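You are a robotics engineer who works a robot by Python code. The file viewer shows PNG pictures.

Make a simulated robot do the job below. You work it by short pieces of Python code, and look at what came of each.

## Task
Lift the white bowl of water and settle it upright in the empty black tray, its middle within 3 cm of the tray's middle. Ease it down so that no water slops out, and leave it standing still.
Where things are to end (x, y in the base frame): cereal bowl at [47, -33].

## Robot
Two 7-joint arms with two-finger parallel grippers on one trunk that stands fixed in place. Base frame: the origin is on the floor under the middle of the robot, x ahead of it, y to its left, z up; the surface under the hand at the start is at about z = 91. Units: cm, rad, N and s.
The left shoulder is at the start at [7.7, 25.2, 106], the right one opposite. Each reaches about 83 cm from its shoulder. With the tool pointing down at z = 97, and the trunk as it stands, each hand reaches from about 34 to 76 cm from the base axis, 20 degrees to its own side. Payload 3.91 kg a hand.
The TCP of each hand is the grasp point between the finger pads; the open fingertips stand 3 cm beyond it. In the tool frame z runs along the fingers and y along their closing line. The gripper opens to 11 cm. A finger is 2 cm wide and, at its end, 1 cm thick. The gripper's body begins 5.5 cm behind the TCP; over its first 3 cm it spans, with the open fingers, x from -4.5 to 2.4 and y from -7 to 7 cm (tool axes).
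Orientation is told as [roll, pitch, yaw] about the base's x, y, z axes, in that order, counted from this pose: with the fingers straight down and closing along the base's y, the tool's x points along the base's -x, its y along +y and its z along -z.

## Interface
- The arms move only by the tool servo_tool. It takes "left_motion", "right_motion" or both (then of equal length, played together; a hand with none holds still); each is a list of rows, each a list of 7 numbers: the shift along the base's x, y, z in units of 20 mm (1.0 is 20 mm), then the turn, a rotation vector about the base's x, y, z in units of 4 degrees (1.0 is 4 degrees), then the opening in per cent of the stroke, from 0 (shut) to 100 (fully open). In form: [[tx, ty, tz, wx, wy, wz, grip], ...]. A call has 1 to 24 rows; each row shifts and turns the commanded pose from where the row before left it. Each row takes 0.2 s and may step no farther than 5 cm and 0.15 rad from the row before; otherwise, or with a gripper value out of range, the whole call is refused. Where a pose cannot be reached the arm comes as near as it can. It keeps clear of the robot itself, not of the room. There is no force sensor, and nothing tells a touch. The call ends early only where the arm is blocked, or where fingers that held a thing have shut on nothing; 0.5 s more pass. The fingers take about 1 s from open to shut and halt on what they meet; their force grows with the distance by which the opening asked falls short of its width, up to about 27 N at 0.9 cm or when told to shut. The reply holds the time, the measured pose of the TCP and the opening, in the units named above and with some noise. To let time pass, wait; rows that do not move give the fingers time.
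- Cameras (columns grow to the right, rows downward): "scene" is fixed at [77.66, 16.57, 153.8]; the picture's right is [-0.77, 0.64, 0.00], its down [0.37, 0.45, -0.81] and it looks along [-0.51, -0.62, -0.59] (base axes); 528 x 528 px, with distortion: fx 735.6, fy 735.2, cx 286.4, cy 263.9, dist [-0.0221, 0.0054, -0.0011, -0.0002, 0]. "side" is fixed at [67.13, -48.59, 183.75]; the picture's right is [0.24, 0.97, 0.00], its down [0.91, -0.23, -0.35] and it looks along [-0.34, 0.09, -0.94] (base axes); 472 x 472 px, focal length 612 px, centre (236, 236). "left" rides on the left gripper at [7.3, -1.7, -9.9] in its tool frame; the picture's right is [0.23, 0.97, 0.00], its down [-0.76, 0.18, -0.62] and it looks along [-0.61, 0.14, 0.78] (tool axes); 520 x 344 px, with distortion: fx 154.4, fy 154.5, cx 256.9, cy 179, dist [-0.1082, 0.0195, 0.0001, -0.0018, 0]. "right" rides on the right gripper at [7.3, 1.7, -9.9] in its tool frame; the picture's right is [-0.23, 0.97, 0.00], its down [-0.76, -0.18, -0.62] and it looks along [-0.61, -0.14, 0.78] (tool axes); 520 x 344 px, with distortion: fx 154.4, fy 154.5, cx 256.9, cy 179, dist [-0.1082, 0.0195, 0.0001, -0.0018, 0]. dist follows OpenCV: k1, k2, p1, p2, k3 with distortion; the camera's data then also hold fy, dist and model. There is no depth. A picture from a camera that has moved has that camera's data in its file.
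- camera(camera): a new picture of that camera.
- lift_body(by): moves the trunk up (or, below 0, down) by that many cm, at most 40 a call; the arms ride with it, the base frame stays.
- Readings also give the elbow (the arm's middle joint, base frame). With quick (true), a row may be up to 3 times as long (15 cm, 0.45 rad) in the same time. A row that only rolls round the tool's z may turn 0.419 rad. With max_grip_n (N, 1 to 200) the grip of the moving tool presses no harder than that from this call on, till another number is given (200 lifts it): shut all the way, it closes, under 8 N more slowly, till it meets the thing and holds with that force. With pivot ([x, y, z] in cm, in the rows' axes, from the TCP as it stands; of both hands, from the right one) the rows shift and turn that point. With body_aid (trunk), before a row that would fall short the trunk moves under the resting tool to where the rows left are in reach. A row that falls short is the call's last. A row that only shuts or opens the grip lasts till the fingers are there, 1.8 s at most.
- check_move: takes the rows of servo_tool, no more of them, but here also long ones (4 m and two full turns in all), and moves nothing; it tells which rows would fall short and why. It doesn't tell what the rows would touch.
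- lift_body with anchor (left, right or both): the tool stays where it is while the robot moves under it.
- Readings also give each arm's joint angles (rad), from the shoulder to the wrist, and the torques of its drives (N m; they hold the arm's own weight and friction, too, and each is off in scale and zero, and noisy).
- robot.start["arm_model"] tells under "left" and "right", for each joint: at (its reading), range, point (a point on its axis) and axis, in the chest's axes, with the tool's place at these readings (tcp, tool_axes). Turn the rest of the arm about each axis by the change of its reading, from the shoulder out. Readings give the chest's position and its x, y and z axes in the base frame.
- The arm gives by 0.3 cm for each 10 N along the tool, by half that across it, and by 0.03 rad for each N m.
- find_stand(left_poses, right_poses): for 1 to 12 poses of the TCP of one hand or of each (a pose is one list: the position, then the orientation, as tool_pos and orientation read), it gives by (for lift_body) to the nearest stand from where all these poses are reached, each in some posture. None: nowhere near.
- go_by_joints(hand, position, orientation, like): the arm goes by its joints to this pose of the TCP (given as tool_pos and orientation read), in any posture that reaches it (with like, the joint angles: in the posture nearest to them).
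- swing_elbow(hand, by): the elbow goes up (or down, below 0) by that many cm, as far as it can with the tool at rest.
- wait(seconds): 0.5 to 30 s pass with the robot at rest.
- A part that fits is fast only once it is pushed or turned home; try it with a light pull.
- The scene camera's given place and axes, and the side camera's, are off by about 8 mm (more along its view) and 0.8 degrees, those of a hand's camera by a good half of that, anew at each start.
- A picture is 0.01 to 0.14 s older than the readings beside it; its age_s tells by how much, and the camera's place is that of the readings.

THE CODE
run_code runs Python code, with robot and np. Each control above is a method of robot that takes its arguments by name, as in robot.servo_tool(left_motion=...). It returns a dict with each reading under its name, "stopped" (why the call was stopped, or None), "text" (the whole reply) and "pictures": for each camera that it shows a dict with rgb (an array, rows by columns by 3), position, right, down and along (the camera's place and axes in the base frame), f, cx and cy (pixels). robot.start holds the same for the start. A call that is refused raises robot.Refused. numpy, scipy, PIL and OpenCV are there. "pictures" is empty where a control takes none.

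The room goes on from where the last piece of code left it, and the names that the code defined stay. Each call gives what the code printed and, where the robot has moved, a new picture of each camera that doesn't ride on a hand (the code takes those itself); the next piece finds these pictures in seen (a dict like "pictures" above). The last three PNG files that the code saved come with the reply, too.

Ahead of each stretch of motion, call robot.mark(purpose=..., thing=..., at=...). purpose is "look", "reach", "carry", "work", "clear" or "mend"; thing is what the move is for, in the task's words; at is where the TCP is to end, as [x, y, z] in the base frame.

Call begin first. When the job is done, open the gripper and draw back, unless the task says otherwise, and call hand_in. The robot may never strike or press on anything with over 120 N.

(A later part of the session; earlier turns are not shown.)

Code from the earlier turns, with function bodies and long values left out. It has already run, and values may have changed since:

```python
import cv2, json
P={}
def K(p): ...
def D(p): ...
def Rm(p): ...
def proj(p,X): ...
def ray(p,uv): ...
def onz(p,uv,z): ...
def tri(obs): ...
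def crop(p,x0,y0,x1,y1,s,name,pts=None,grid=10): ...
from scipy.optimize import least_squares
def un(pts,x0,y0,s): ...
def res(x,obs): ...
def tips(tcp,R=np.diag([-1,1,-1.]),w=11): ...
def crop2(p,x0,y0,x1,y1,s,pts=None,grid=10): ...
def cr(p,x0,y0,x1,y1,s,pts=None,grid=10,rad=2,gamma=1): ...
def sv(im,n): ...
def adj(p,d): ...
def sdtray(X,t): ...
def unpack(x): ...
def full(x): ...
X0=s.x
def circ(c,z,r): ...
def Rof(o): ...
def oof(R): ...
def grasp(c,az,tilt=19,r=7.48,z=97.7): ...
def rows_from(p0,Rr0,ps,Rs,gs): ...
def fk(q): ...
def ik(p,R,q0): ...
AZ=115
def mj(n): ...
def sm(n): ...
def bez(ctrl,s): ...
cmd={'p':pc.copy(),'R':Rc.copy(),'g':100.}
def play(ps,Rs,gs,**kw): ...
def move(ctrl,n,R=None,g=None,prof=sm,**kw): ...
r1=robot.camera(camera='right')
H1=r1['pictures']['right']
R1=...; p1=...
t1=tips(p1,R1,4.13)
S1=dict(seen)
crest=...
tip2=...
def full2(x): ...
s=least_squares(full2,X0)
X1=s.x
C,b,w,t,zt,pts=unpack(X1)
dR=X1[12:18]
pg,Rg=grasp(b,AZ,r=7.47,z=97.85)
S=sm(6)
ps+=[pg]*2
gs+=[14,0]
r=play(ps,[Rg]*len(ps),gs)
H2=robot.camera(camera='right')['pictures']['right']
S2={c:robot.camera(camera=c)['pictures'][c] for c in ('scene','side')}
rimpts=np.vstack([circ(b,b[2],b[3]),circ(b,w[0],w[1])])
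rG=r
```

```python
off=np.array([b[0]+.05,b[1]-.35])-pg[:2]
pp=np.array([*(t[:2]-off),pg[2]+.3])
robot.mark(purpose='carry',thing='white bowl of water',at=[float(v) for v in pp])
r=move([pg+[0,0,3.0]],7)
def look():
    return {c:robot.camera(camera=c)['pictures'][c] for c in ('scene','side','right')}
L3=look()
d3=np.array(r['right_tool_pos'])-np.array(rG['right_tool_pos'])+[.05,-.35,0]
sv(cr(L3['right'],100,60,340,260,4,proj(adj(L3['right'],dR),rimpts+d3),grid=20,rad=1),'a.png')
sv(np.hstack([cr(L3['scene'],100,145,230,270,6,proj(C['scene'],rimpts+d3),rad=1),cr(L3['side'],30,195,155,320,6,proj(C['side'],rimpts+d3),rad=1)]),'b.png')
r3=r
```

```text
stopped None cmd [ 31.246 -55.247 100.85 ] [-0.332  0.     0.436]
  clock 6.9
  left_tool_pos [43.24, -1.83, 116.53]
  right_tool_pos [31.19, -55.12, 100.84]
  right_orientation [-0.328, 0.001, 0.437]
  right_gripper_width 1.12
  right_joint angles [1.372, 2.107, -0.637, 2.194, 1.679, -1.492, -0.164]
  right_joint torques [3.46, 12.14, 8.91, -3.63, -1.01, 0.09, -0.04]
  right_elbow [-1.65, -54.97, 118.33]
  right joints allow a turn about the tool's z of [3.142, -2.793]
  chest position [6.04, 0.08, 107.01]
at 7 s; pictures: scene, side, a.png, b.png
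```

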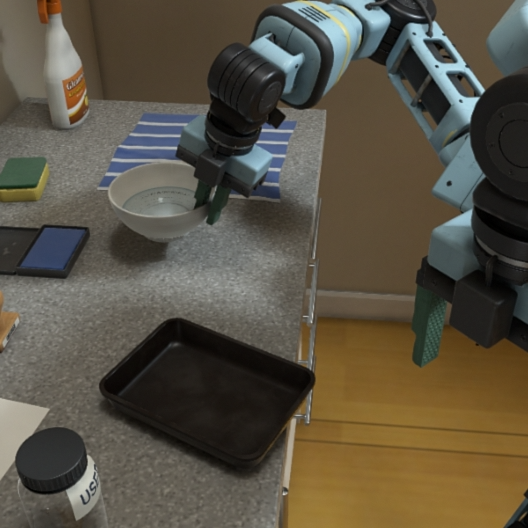

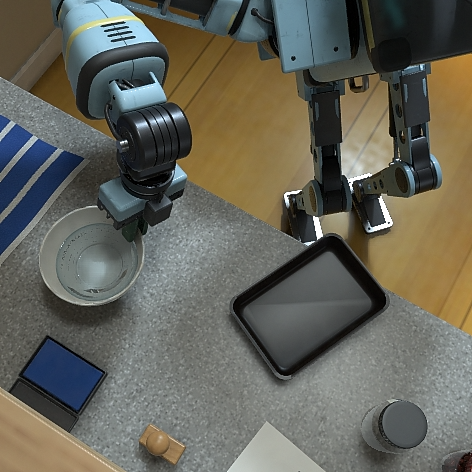

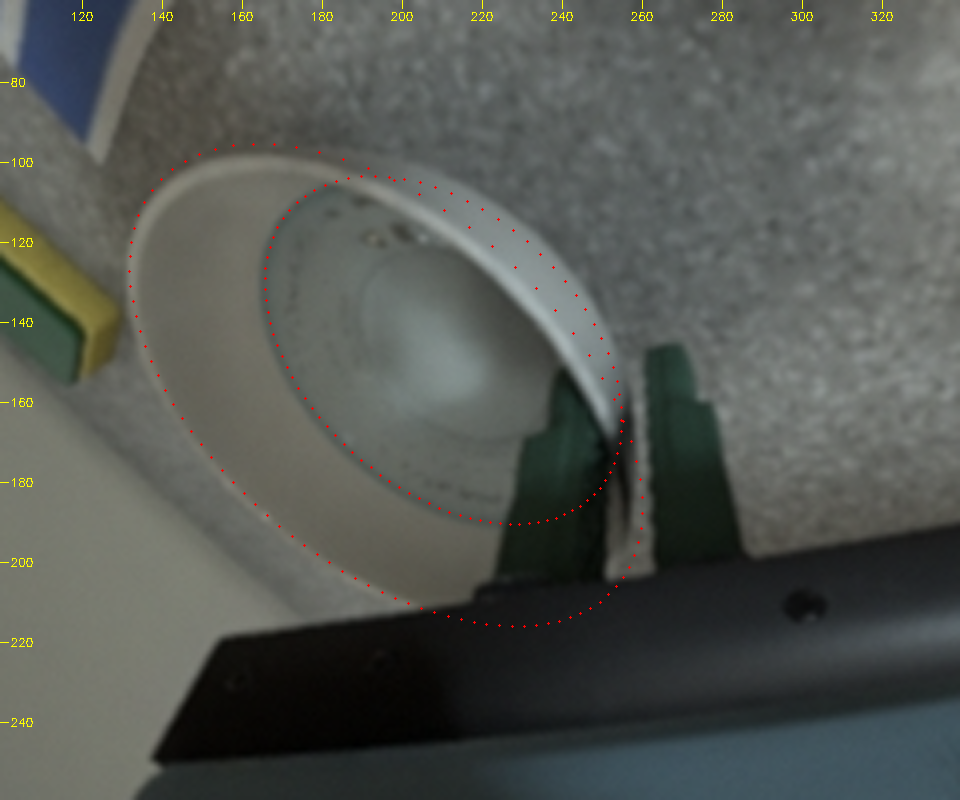

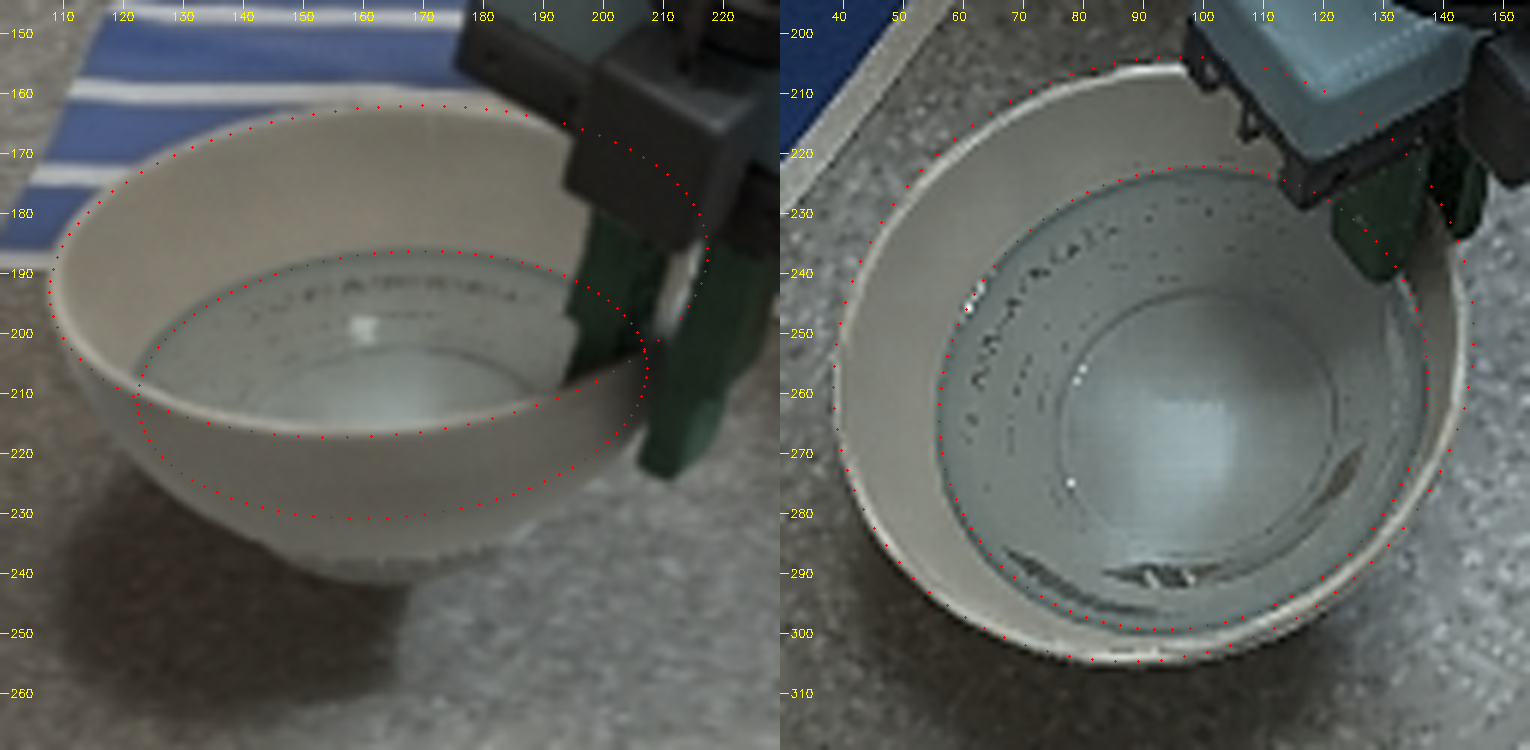

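```python
off=np.array([3.25,-6.92])
pp=np.array([*(t[:2]-off),98.1])
p0_=cmd['p'].copy();end=np.array([pp[0],pp[1],102.0])
n=24;s_=np.arange(1,n+1)/n
ps=[np.array([*(p0_[:2]+(end[:2]-p0_[:2])*m),p0_[2]+(end[2]-p0_[2])*m+3.2*np.sin(np.pi*u)**1.5 if u<1 else end[2]]) for m,u in zip(mj(n),s_)]
prof=[(0,3.6),(1,4.3),(2,5.5),(3,6.3),(4,6.9),(5,7.3),(7,7.6)]
for p in ps:
    c=p[:2]+off;zb=p[2]-97.85+zt
    dist=abs(sdtray(c[None],t)[0]+.25)-.25
    h=np.interp(dist,[q[1] for q in prof],[q[0] for q in prof],right=99)
    print(p,'vertical clearance over the tray rim',round(zb+h-t[6],1))
print(robot.check_move(right_motion=rows_from(cmd['p'],cmd['R'],ps,[Rg]*n,[0]*n))['text'])
robot.mark(purpose='carry',thing='white bowl of water',at=[float(v) for v in pp])
r=play(ps,[Rg]*n,[0]*n)
L4=look();r4=r
def held(r):
    p=np.array(r['right_tool_pos']);c=p[:2]+off;z=p[2]-.12
    return np.vstack([circ(c,z,b[3]),circ(c,z-(b[2]-w[0]),w[1])])
def traypts(t,inset=0,z=None):
    o=[];c,s=np.cos(t[2]),np.sin(t[2])
    for k,(sx,sy) in enumerate([(1,1),(-1,1),(-1,-1),(1,-1)]):
        for a in np.linspace(k*np.pi/2,(k+1)*np.pi/2,5):
            o.append([sx*(t[3]-t[5])+(t[5]-inset)*np.cos(a),sy*(t[4]-t[5])+(t[5]-inset)*np.sin(a)])
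    o=np.array(o);o=np.vstack([np.linspace(o[i],o[(i+1)%len(o)],max(1,int(np.linalg.norm(o[i]-o[(i+1)%len(o)])/.7)),endpoint=False) for i in range(len(o))])
    return np.c_[t[:2]+o@np.array([[c,s],[-s,c]]),np.full(len(o),t[6] if z is None else z)]
def show(L,pts):
    sv(cr(L['right'],100,60,340,260,4,proj(adj(L['right'],dR),pts),grid=20,rad=1,gamma=.7),'a.png')
    sv(np.hstack([cr(L['scene'],90,260,330,480,4,proj(C['scene'],pts),rad=1,grid=20,gamma=.6),cr(L['side'],220,214,396,390,5,proj(C['side'],pts),rad=1,grid=20)]),'b.png')
show(L4,np.vstack([held(r),traypts(t)]))
```

```text
[ 31.254 -55.227 101.002] vertical clearance over the tray rim 99.0
[ 31.311 -55.099 101.277] vertical clearance over the tray rim 99.2
[ 31.452 -54.78  101.626] vertical clearance over the tray rim 99.6
[ 31.701 -54.215 102.022] vertical clearance over the tray rim 100.0
[ 32.074 -53.372 102.444] vertical clearance over the tray rim 100.4
[ 32.575 -52.238 102.872] vertical clearance over the tray rim 100.8
[ 33.2   -50.822 103.286] vertical clearance over the tray rim 101.3
[ 33.94  -49.147 103.67 ] vertical clearance over the tray rim 101.6
[ 34.779 -47.248 104.008] vertical clearance over the tray rim 102.0
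[ 35.696 -45.173 104.286] vertical clearance over the tray rim 102.3
[ 36.667 -42.975 104.495] vertical clearance over the tray rim 7.6
[ 37.665 -40.715 104.625] vertical clearance over the tray rim 4.8
[ 38.663 -38.455 104.673] vertical clearance over the tray rim 3.6
[ 39.634 -36.258 104.639] vertical clearance over the tray rim 3.6
[ 40.551 -34.182 104.525] vertical clearance over the tray rim 3.5
[ 41.39  -32.284 104.338] vertical clearance over the tray rim 3.3
[ 42.13  -30.608 104.086] vertical clearance over the tray rim 3.1
[ 42.756 -29.192 103.784] vertical clearance over the tray rim 3.9
[ 43.256 -28.059 103.446] vertical clearance over the tray rim 4.3
[ 43.629 -27.216 103.091] vertical clearance over the tray rim 4.7
[ 43.878 -26.65  102.739] vertical clearance over the tray rim 4.9
[ 44.019 -26.332 102.416] vertical clearance over the tray rim 5.0
[ 44.076 -26.204 102.15 ] vertical clearance over the tray rim 4.9
[ 44.085 -26.184 102.   ] vertical clearance over the tray rim 4.8
every row is in reach
stopped None cmd [ 44.085 -26.184 102.   ] [-0.332  0.     0.436]
  clock 12.2
  left_tool_pos [43.25, -1.8, 116.52]
  right_tool_pos [44.05, -26.14, 102.1]
  right_orientation [-0.328, 0.001, 0.437]
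  right_gripper_width 1.12
  right_joint angles [-0.047, 2.416, 0.89, 2.11, 1.918, -1.503, 0.663]
  right_joint torques [13.85, 5.82, 7.42, -4.38, -0.87, -0.7, 0.0]
  right_elbow [24.44, -45.63, 126.22]
  right joints allow a turn about the tool's z of [2.443, -3.665]
  chest position [6.05, 0.1, 107.01]
at 12 s; pictures: scene, side, a.png, b.png
```

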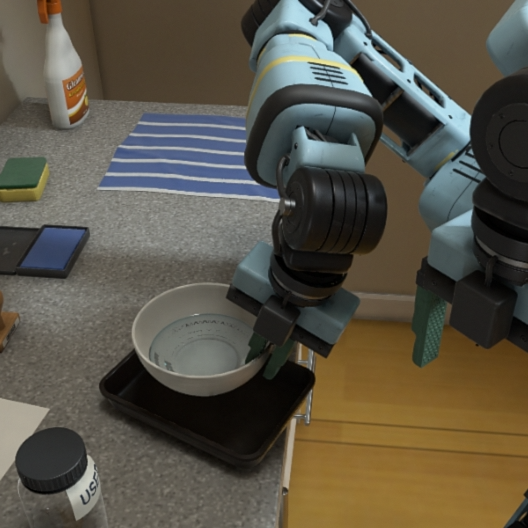

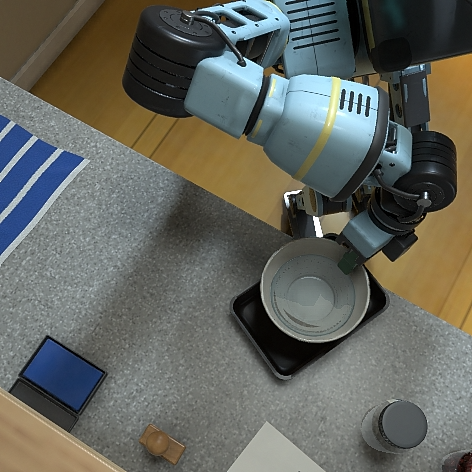

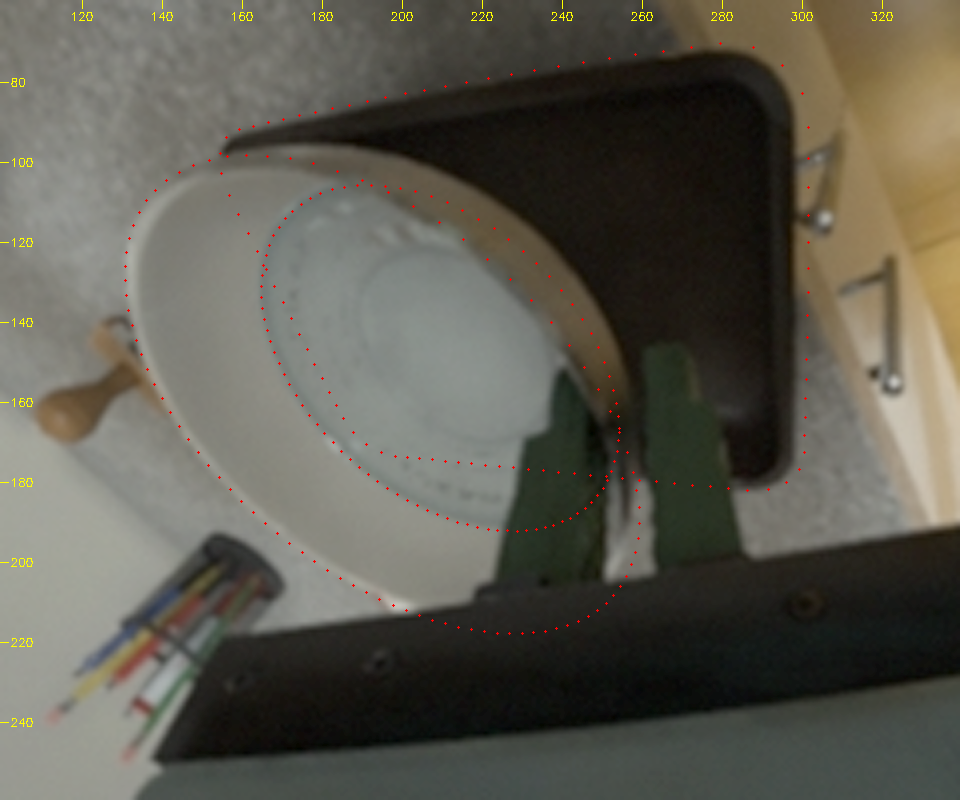

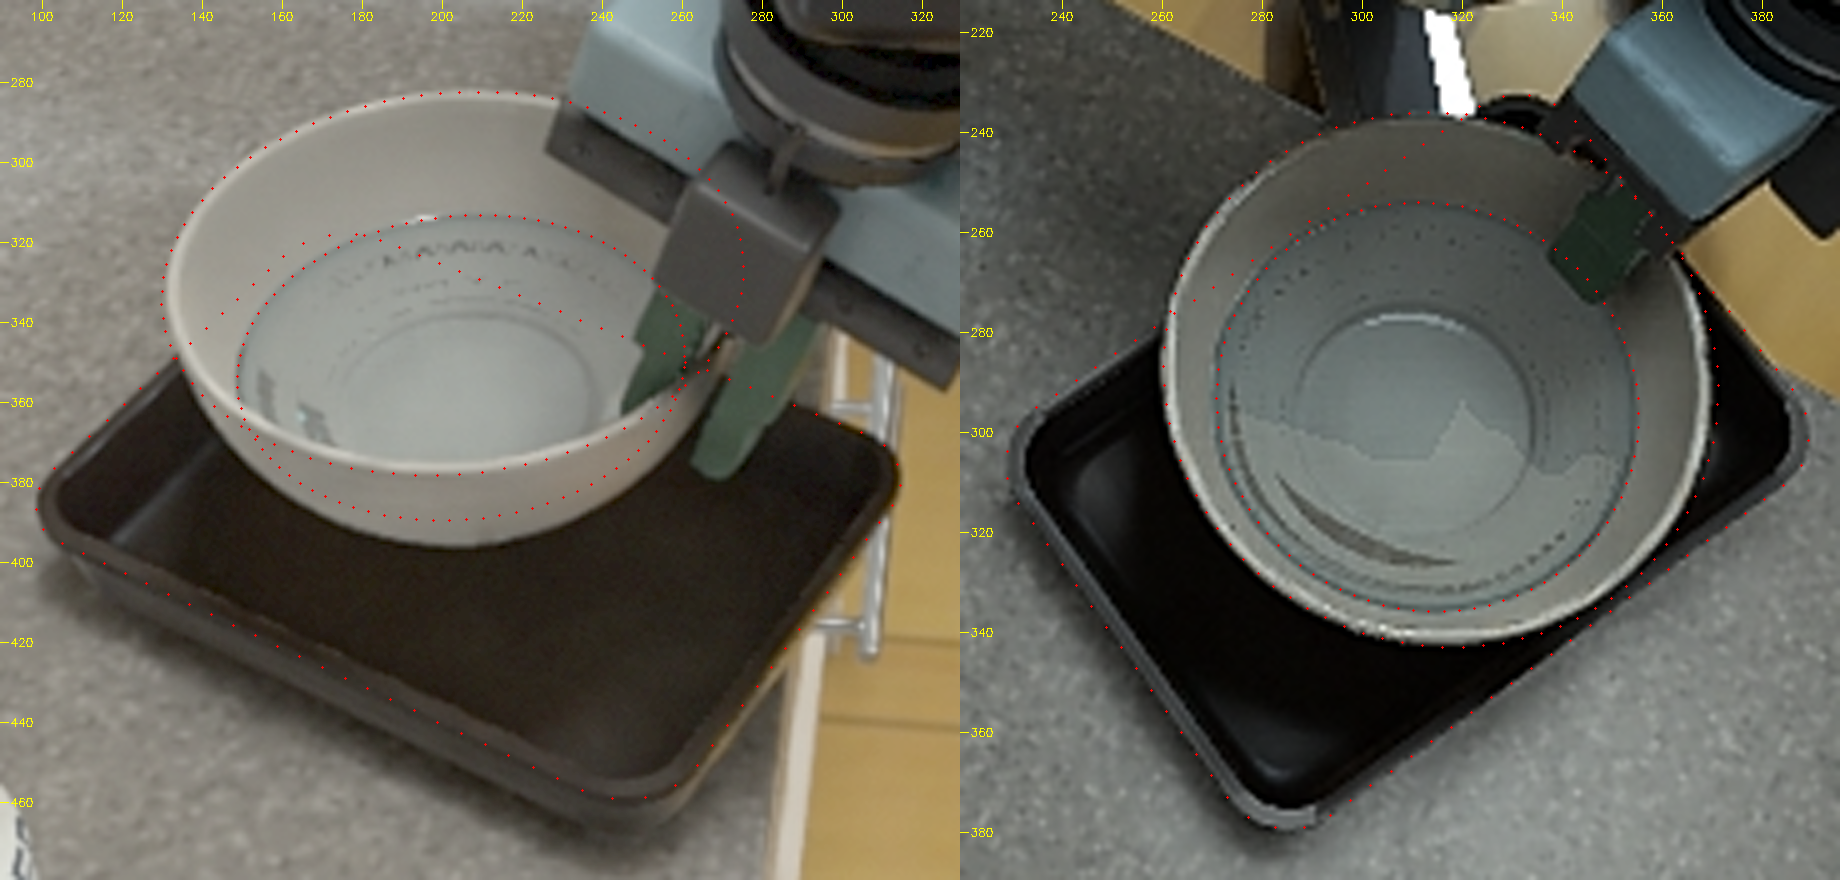

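```python
pp=np.array([44.08,-26.2,97.9])
robot.mark(purpose='carry',thing='white bowl of water',at=[float(v) for v in pp])
r=move([pp],12,prof=mj)
L5=look();r5=r
show(L5,np.vstack([held(r),traypts(t)]))
def fz(r):
    q=np.array(r['right_joint angles']);J=np.array([(fk(q+1e-4*np.eye(7)[i])[0]+(fk(q+1e-4*np.eye(7)[i])[1]@Rg.T@[*off,-7])-fk(q)[0]-fk(q)[1]@Rg.T@[*off,-7])/1e-4/100 for i in range(7)])
    return J[:,2]
print('Jz',fz(r),'dtau',np.array(r5['right_joint torques'])-r4['right_joint torques'])
```

```text
stopped None cmd [ 44.08 -26.2   97.9 ] [-0.332  0.     0.436]
  clock 14.6
  left_tool_pos [43.21, -1.79, 116.54]
  right_tool_pos [44.13, -26.16, 98.2]
  right_orientation [-0.335, 0.001, 0.436]
  right_gripper_width 1.12
  right_joint angles [-0.162, 2.393, 0.913, 2.157, 1.81, -1.482, 0.742]
  right_joint torques [11.95, 4.42, 5.74, -2.87, -0.45, -0.22, -0.02]
  right_elbow [26.34, -46.18, 124.39]
  right joints allow a turn about the tool's z of [2.269, -3.665]
  chest position [6.0, 0.11, 107.06]
Jz [ 0.397  0.059  0.232 -0.135 -0.102 -0.094  0.   ] dtau [-1.9  -1.4  -1.68  1.51  0.42  0.48 -0.02]
at 15 s; pictures: scene, side, a.png, b.png
```

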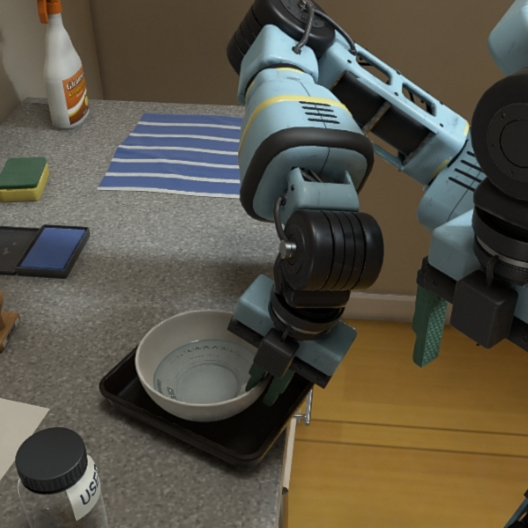

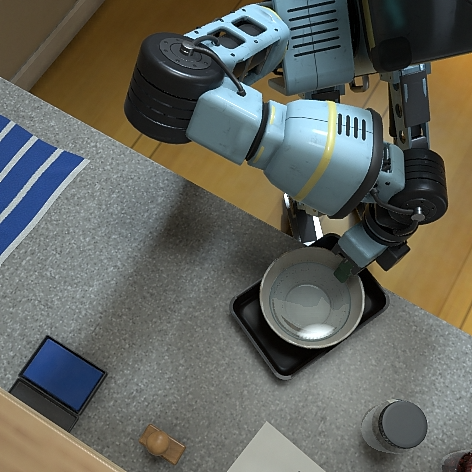

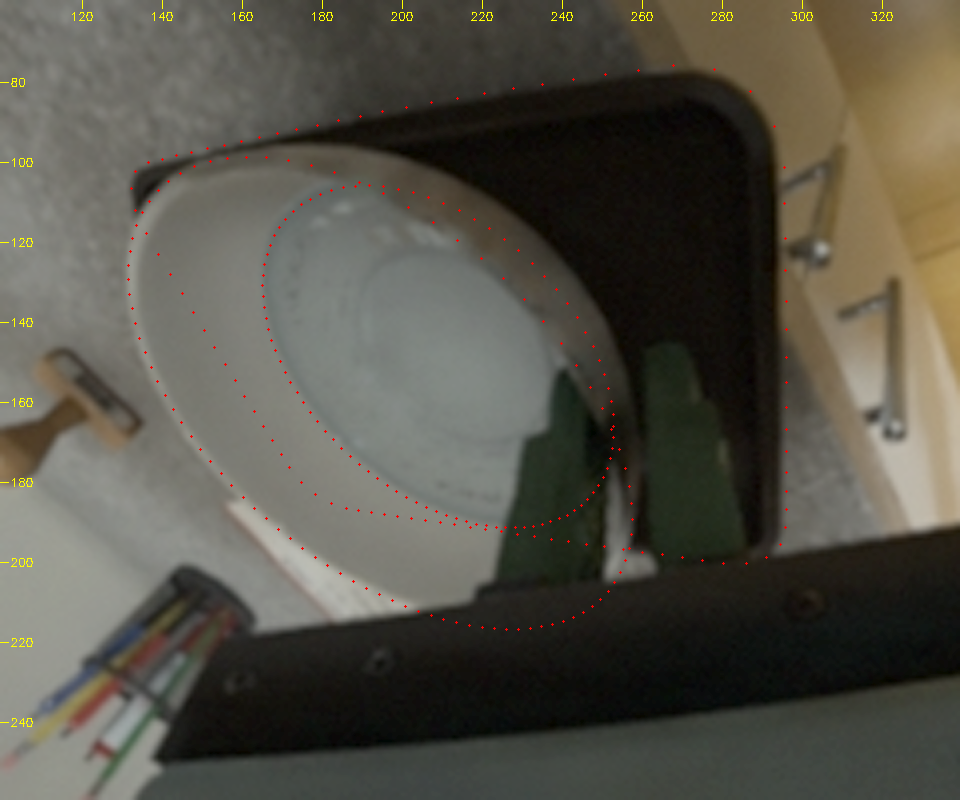

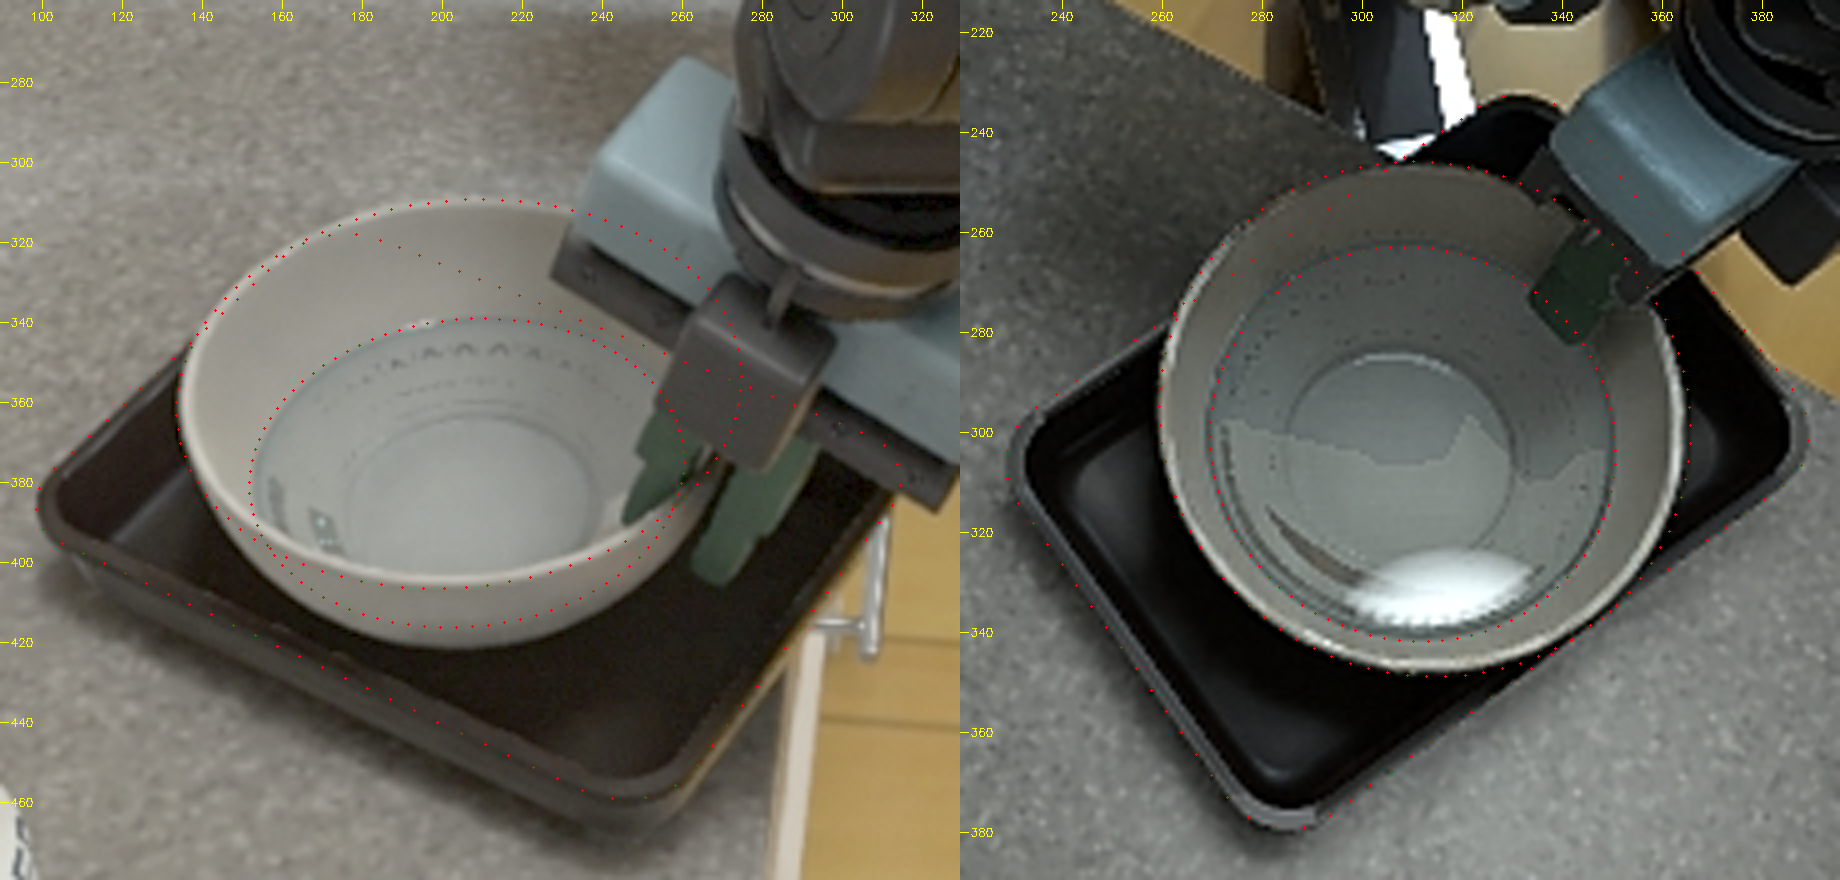

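```python
end=np.array([42.6,-25.0,111.0])
robot.mark(purpose='clear',thing='white bowl of water',at=[float(v) for v in end])
p0_=cmd['p'].copy();pa=p0_+[0,0,.1]
ps=[p0_,p0_];gs=[16,27]
for s_ in sm(10):
    p=bez([p0_,p0_-5*Rg[:,2],p0_-9*Rg[:,2],end],s_);ps.append(p)
    gs.append(float(np.interp(p[2],[102.5,110.5],[27,100])))
r=play(ps,[Rg]*len(ps),gs)
L6=look()
import time;time.sleep(1.5)
L7=look()
fin=np.vstack([circ(t,98.0,b[3]),circ(t,98.0-(b[2]-w[0]),w[1]),traypts(t)])
show(L7,fin)
print({c:float(np.abs(cv2.GaussianBlur(L6[c]['rgb'],(5,5),0).astype(float)-cv2.GaussianBlur(L7[c]['rgb'],(5,5),0)).max()) for c in L6})
sv(np.vstack([np.hstack([P['scene']['rgb'],L7['scene']['rgb']]),cv2.resize(np.hstack([P['side']['rgb'],L7['side']['rgb']]),(1056,528))]),'c.png')
```

```text
stopped None cmd [ 42.6 -25.  111. ] [-0.332  0.     0.436]
  clock 18.0
  left_tool_pos [43.23, -1.78, 116.53]
  right_tool_pos [42.54, -25.06, 110.96]
  right_orientation [-0.328, -0.002, 0.438]
  right_gripper_width 11.01
  right_joint angles [0.035, 2.428, 1.045, 1.986, 2.065, -1.707, 0.592]
  right_joint torques [11.32, 4.32, 6.0, -4.25, -0.24, -0.34, -0.04]
  right_elbow [22.47, -45.01, 128.64]
  right joints allow a turn about the tool's z of [2.443, -3.665]
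  chest position [6.02, 0.12, 107.06]
{'scene': 3.0, 'side': 3.0, 'right': 18.0}
at 18 s; pictures: scene, side, a.png, b.png, c.png
```

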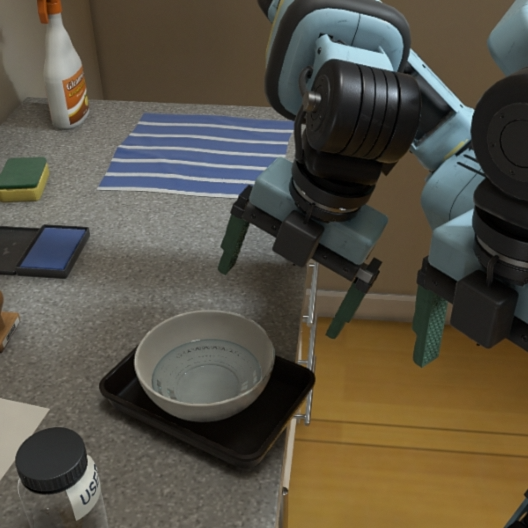

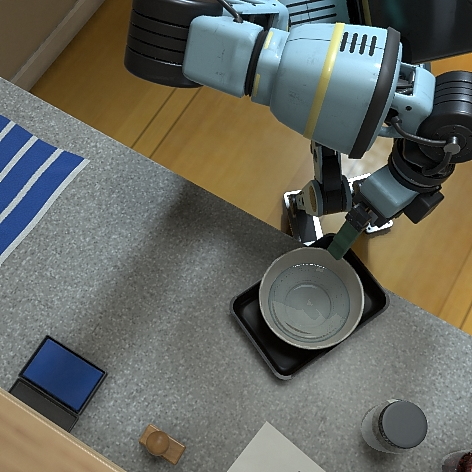

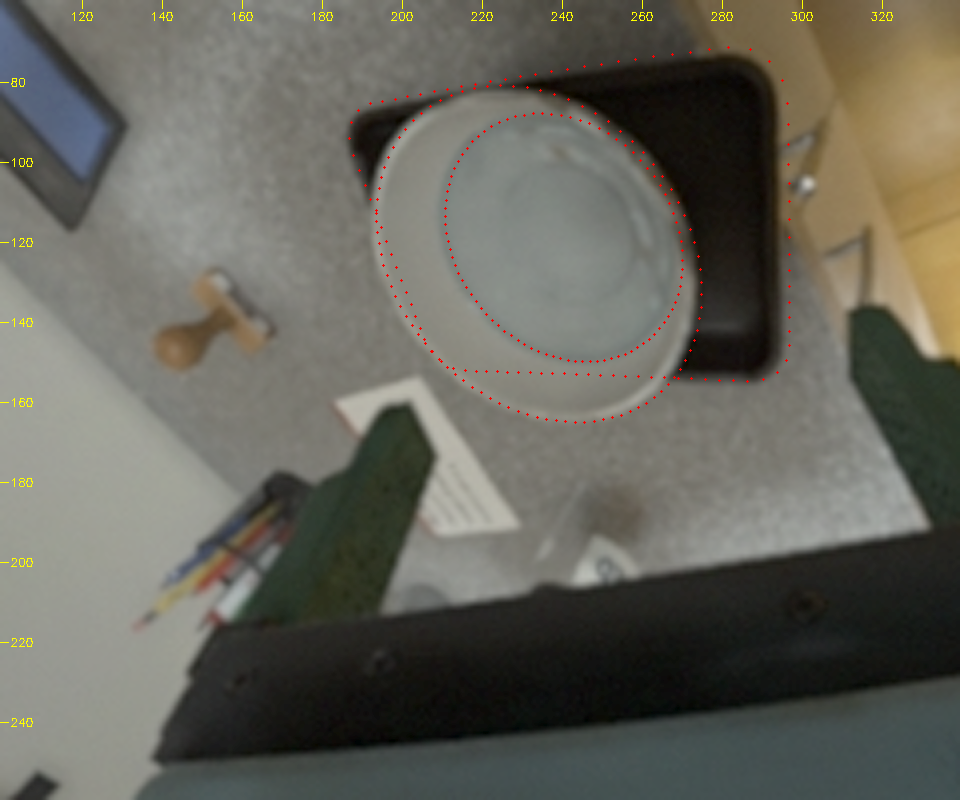

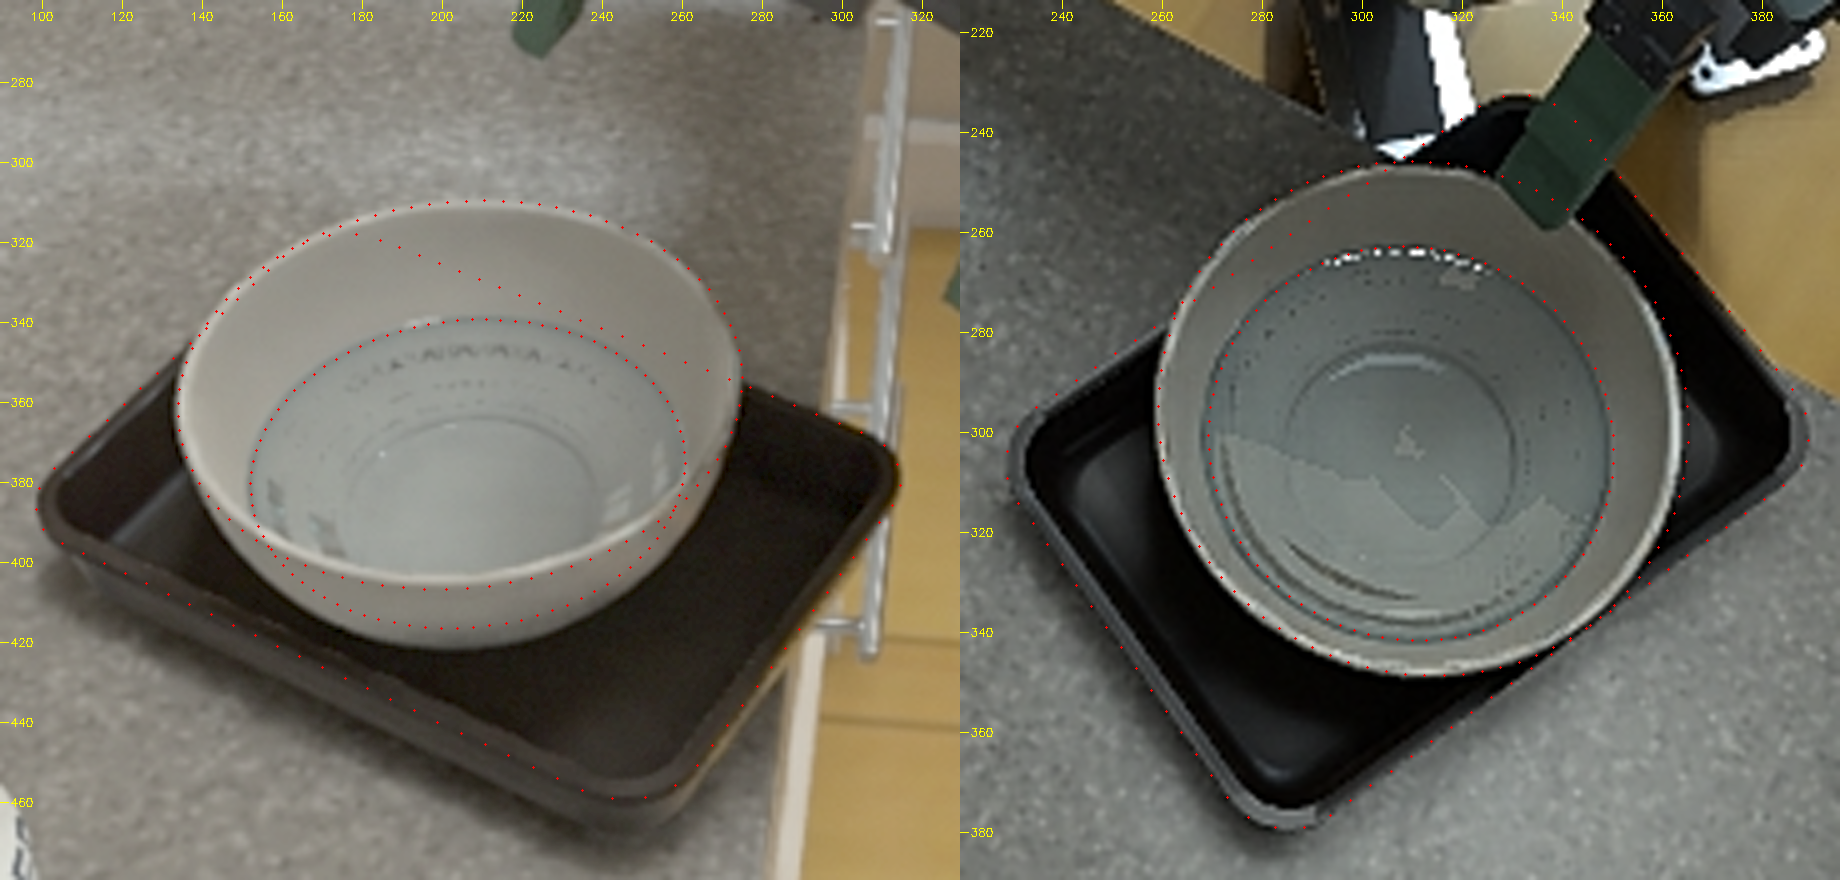

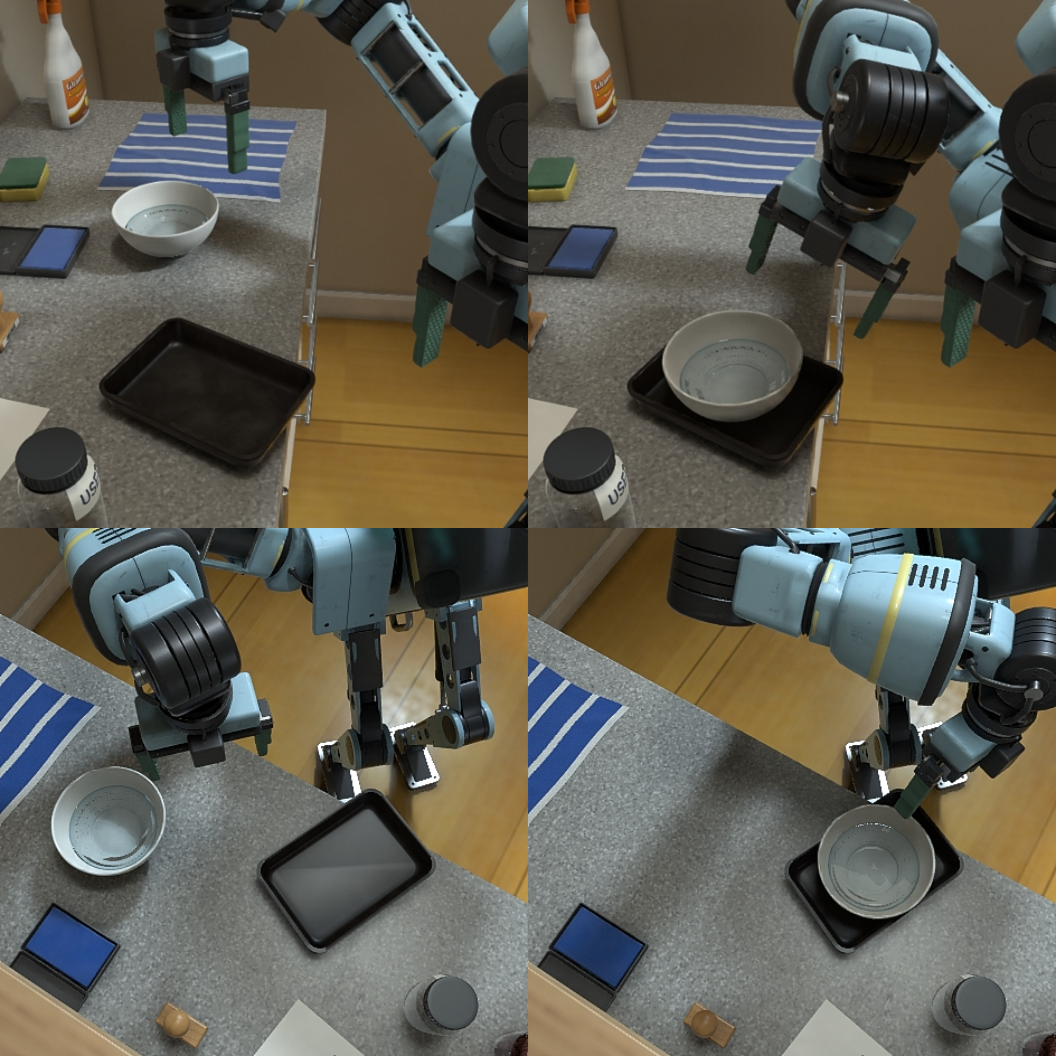

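Request:
hand_in()

```text
Handed in.
```

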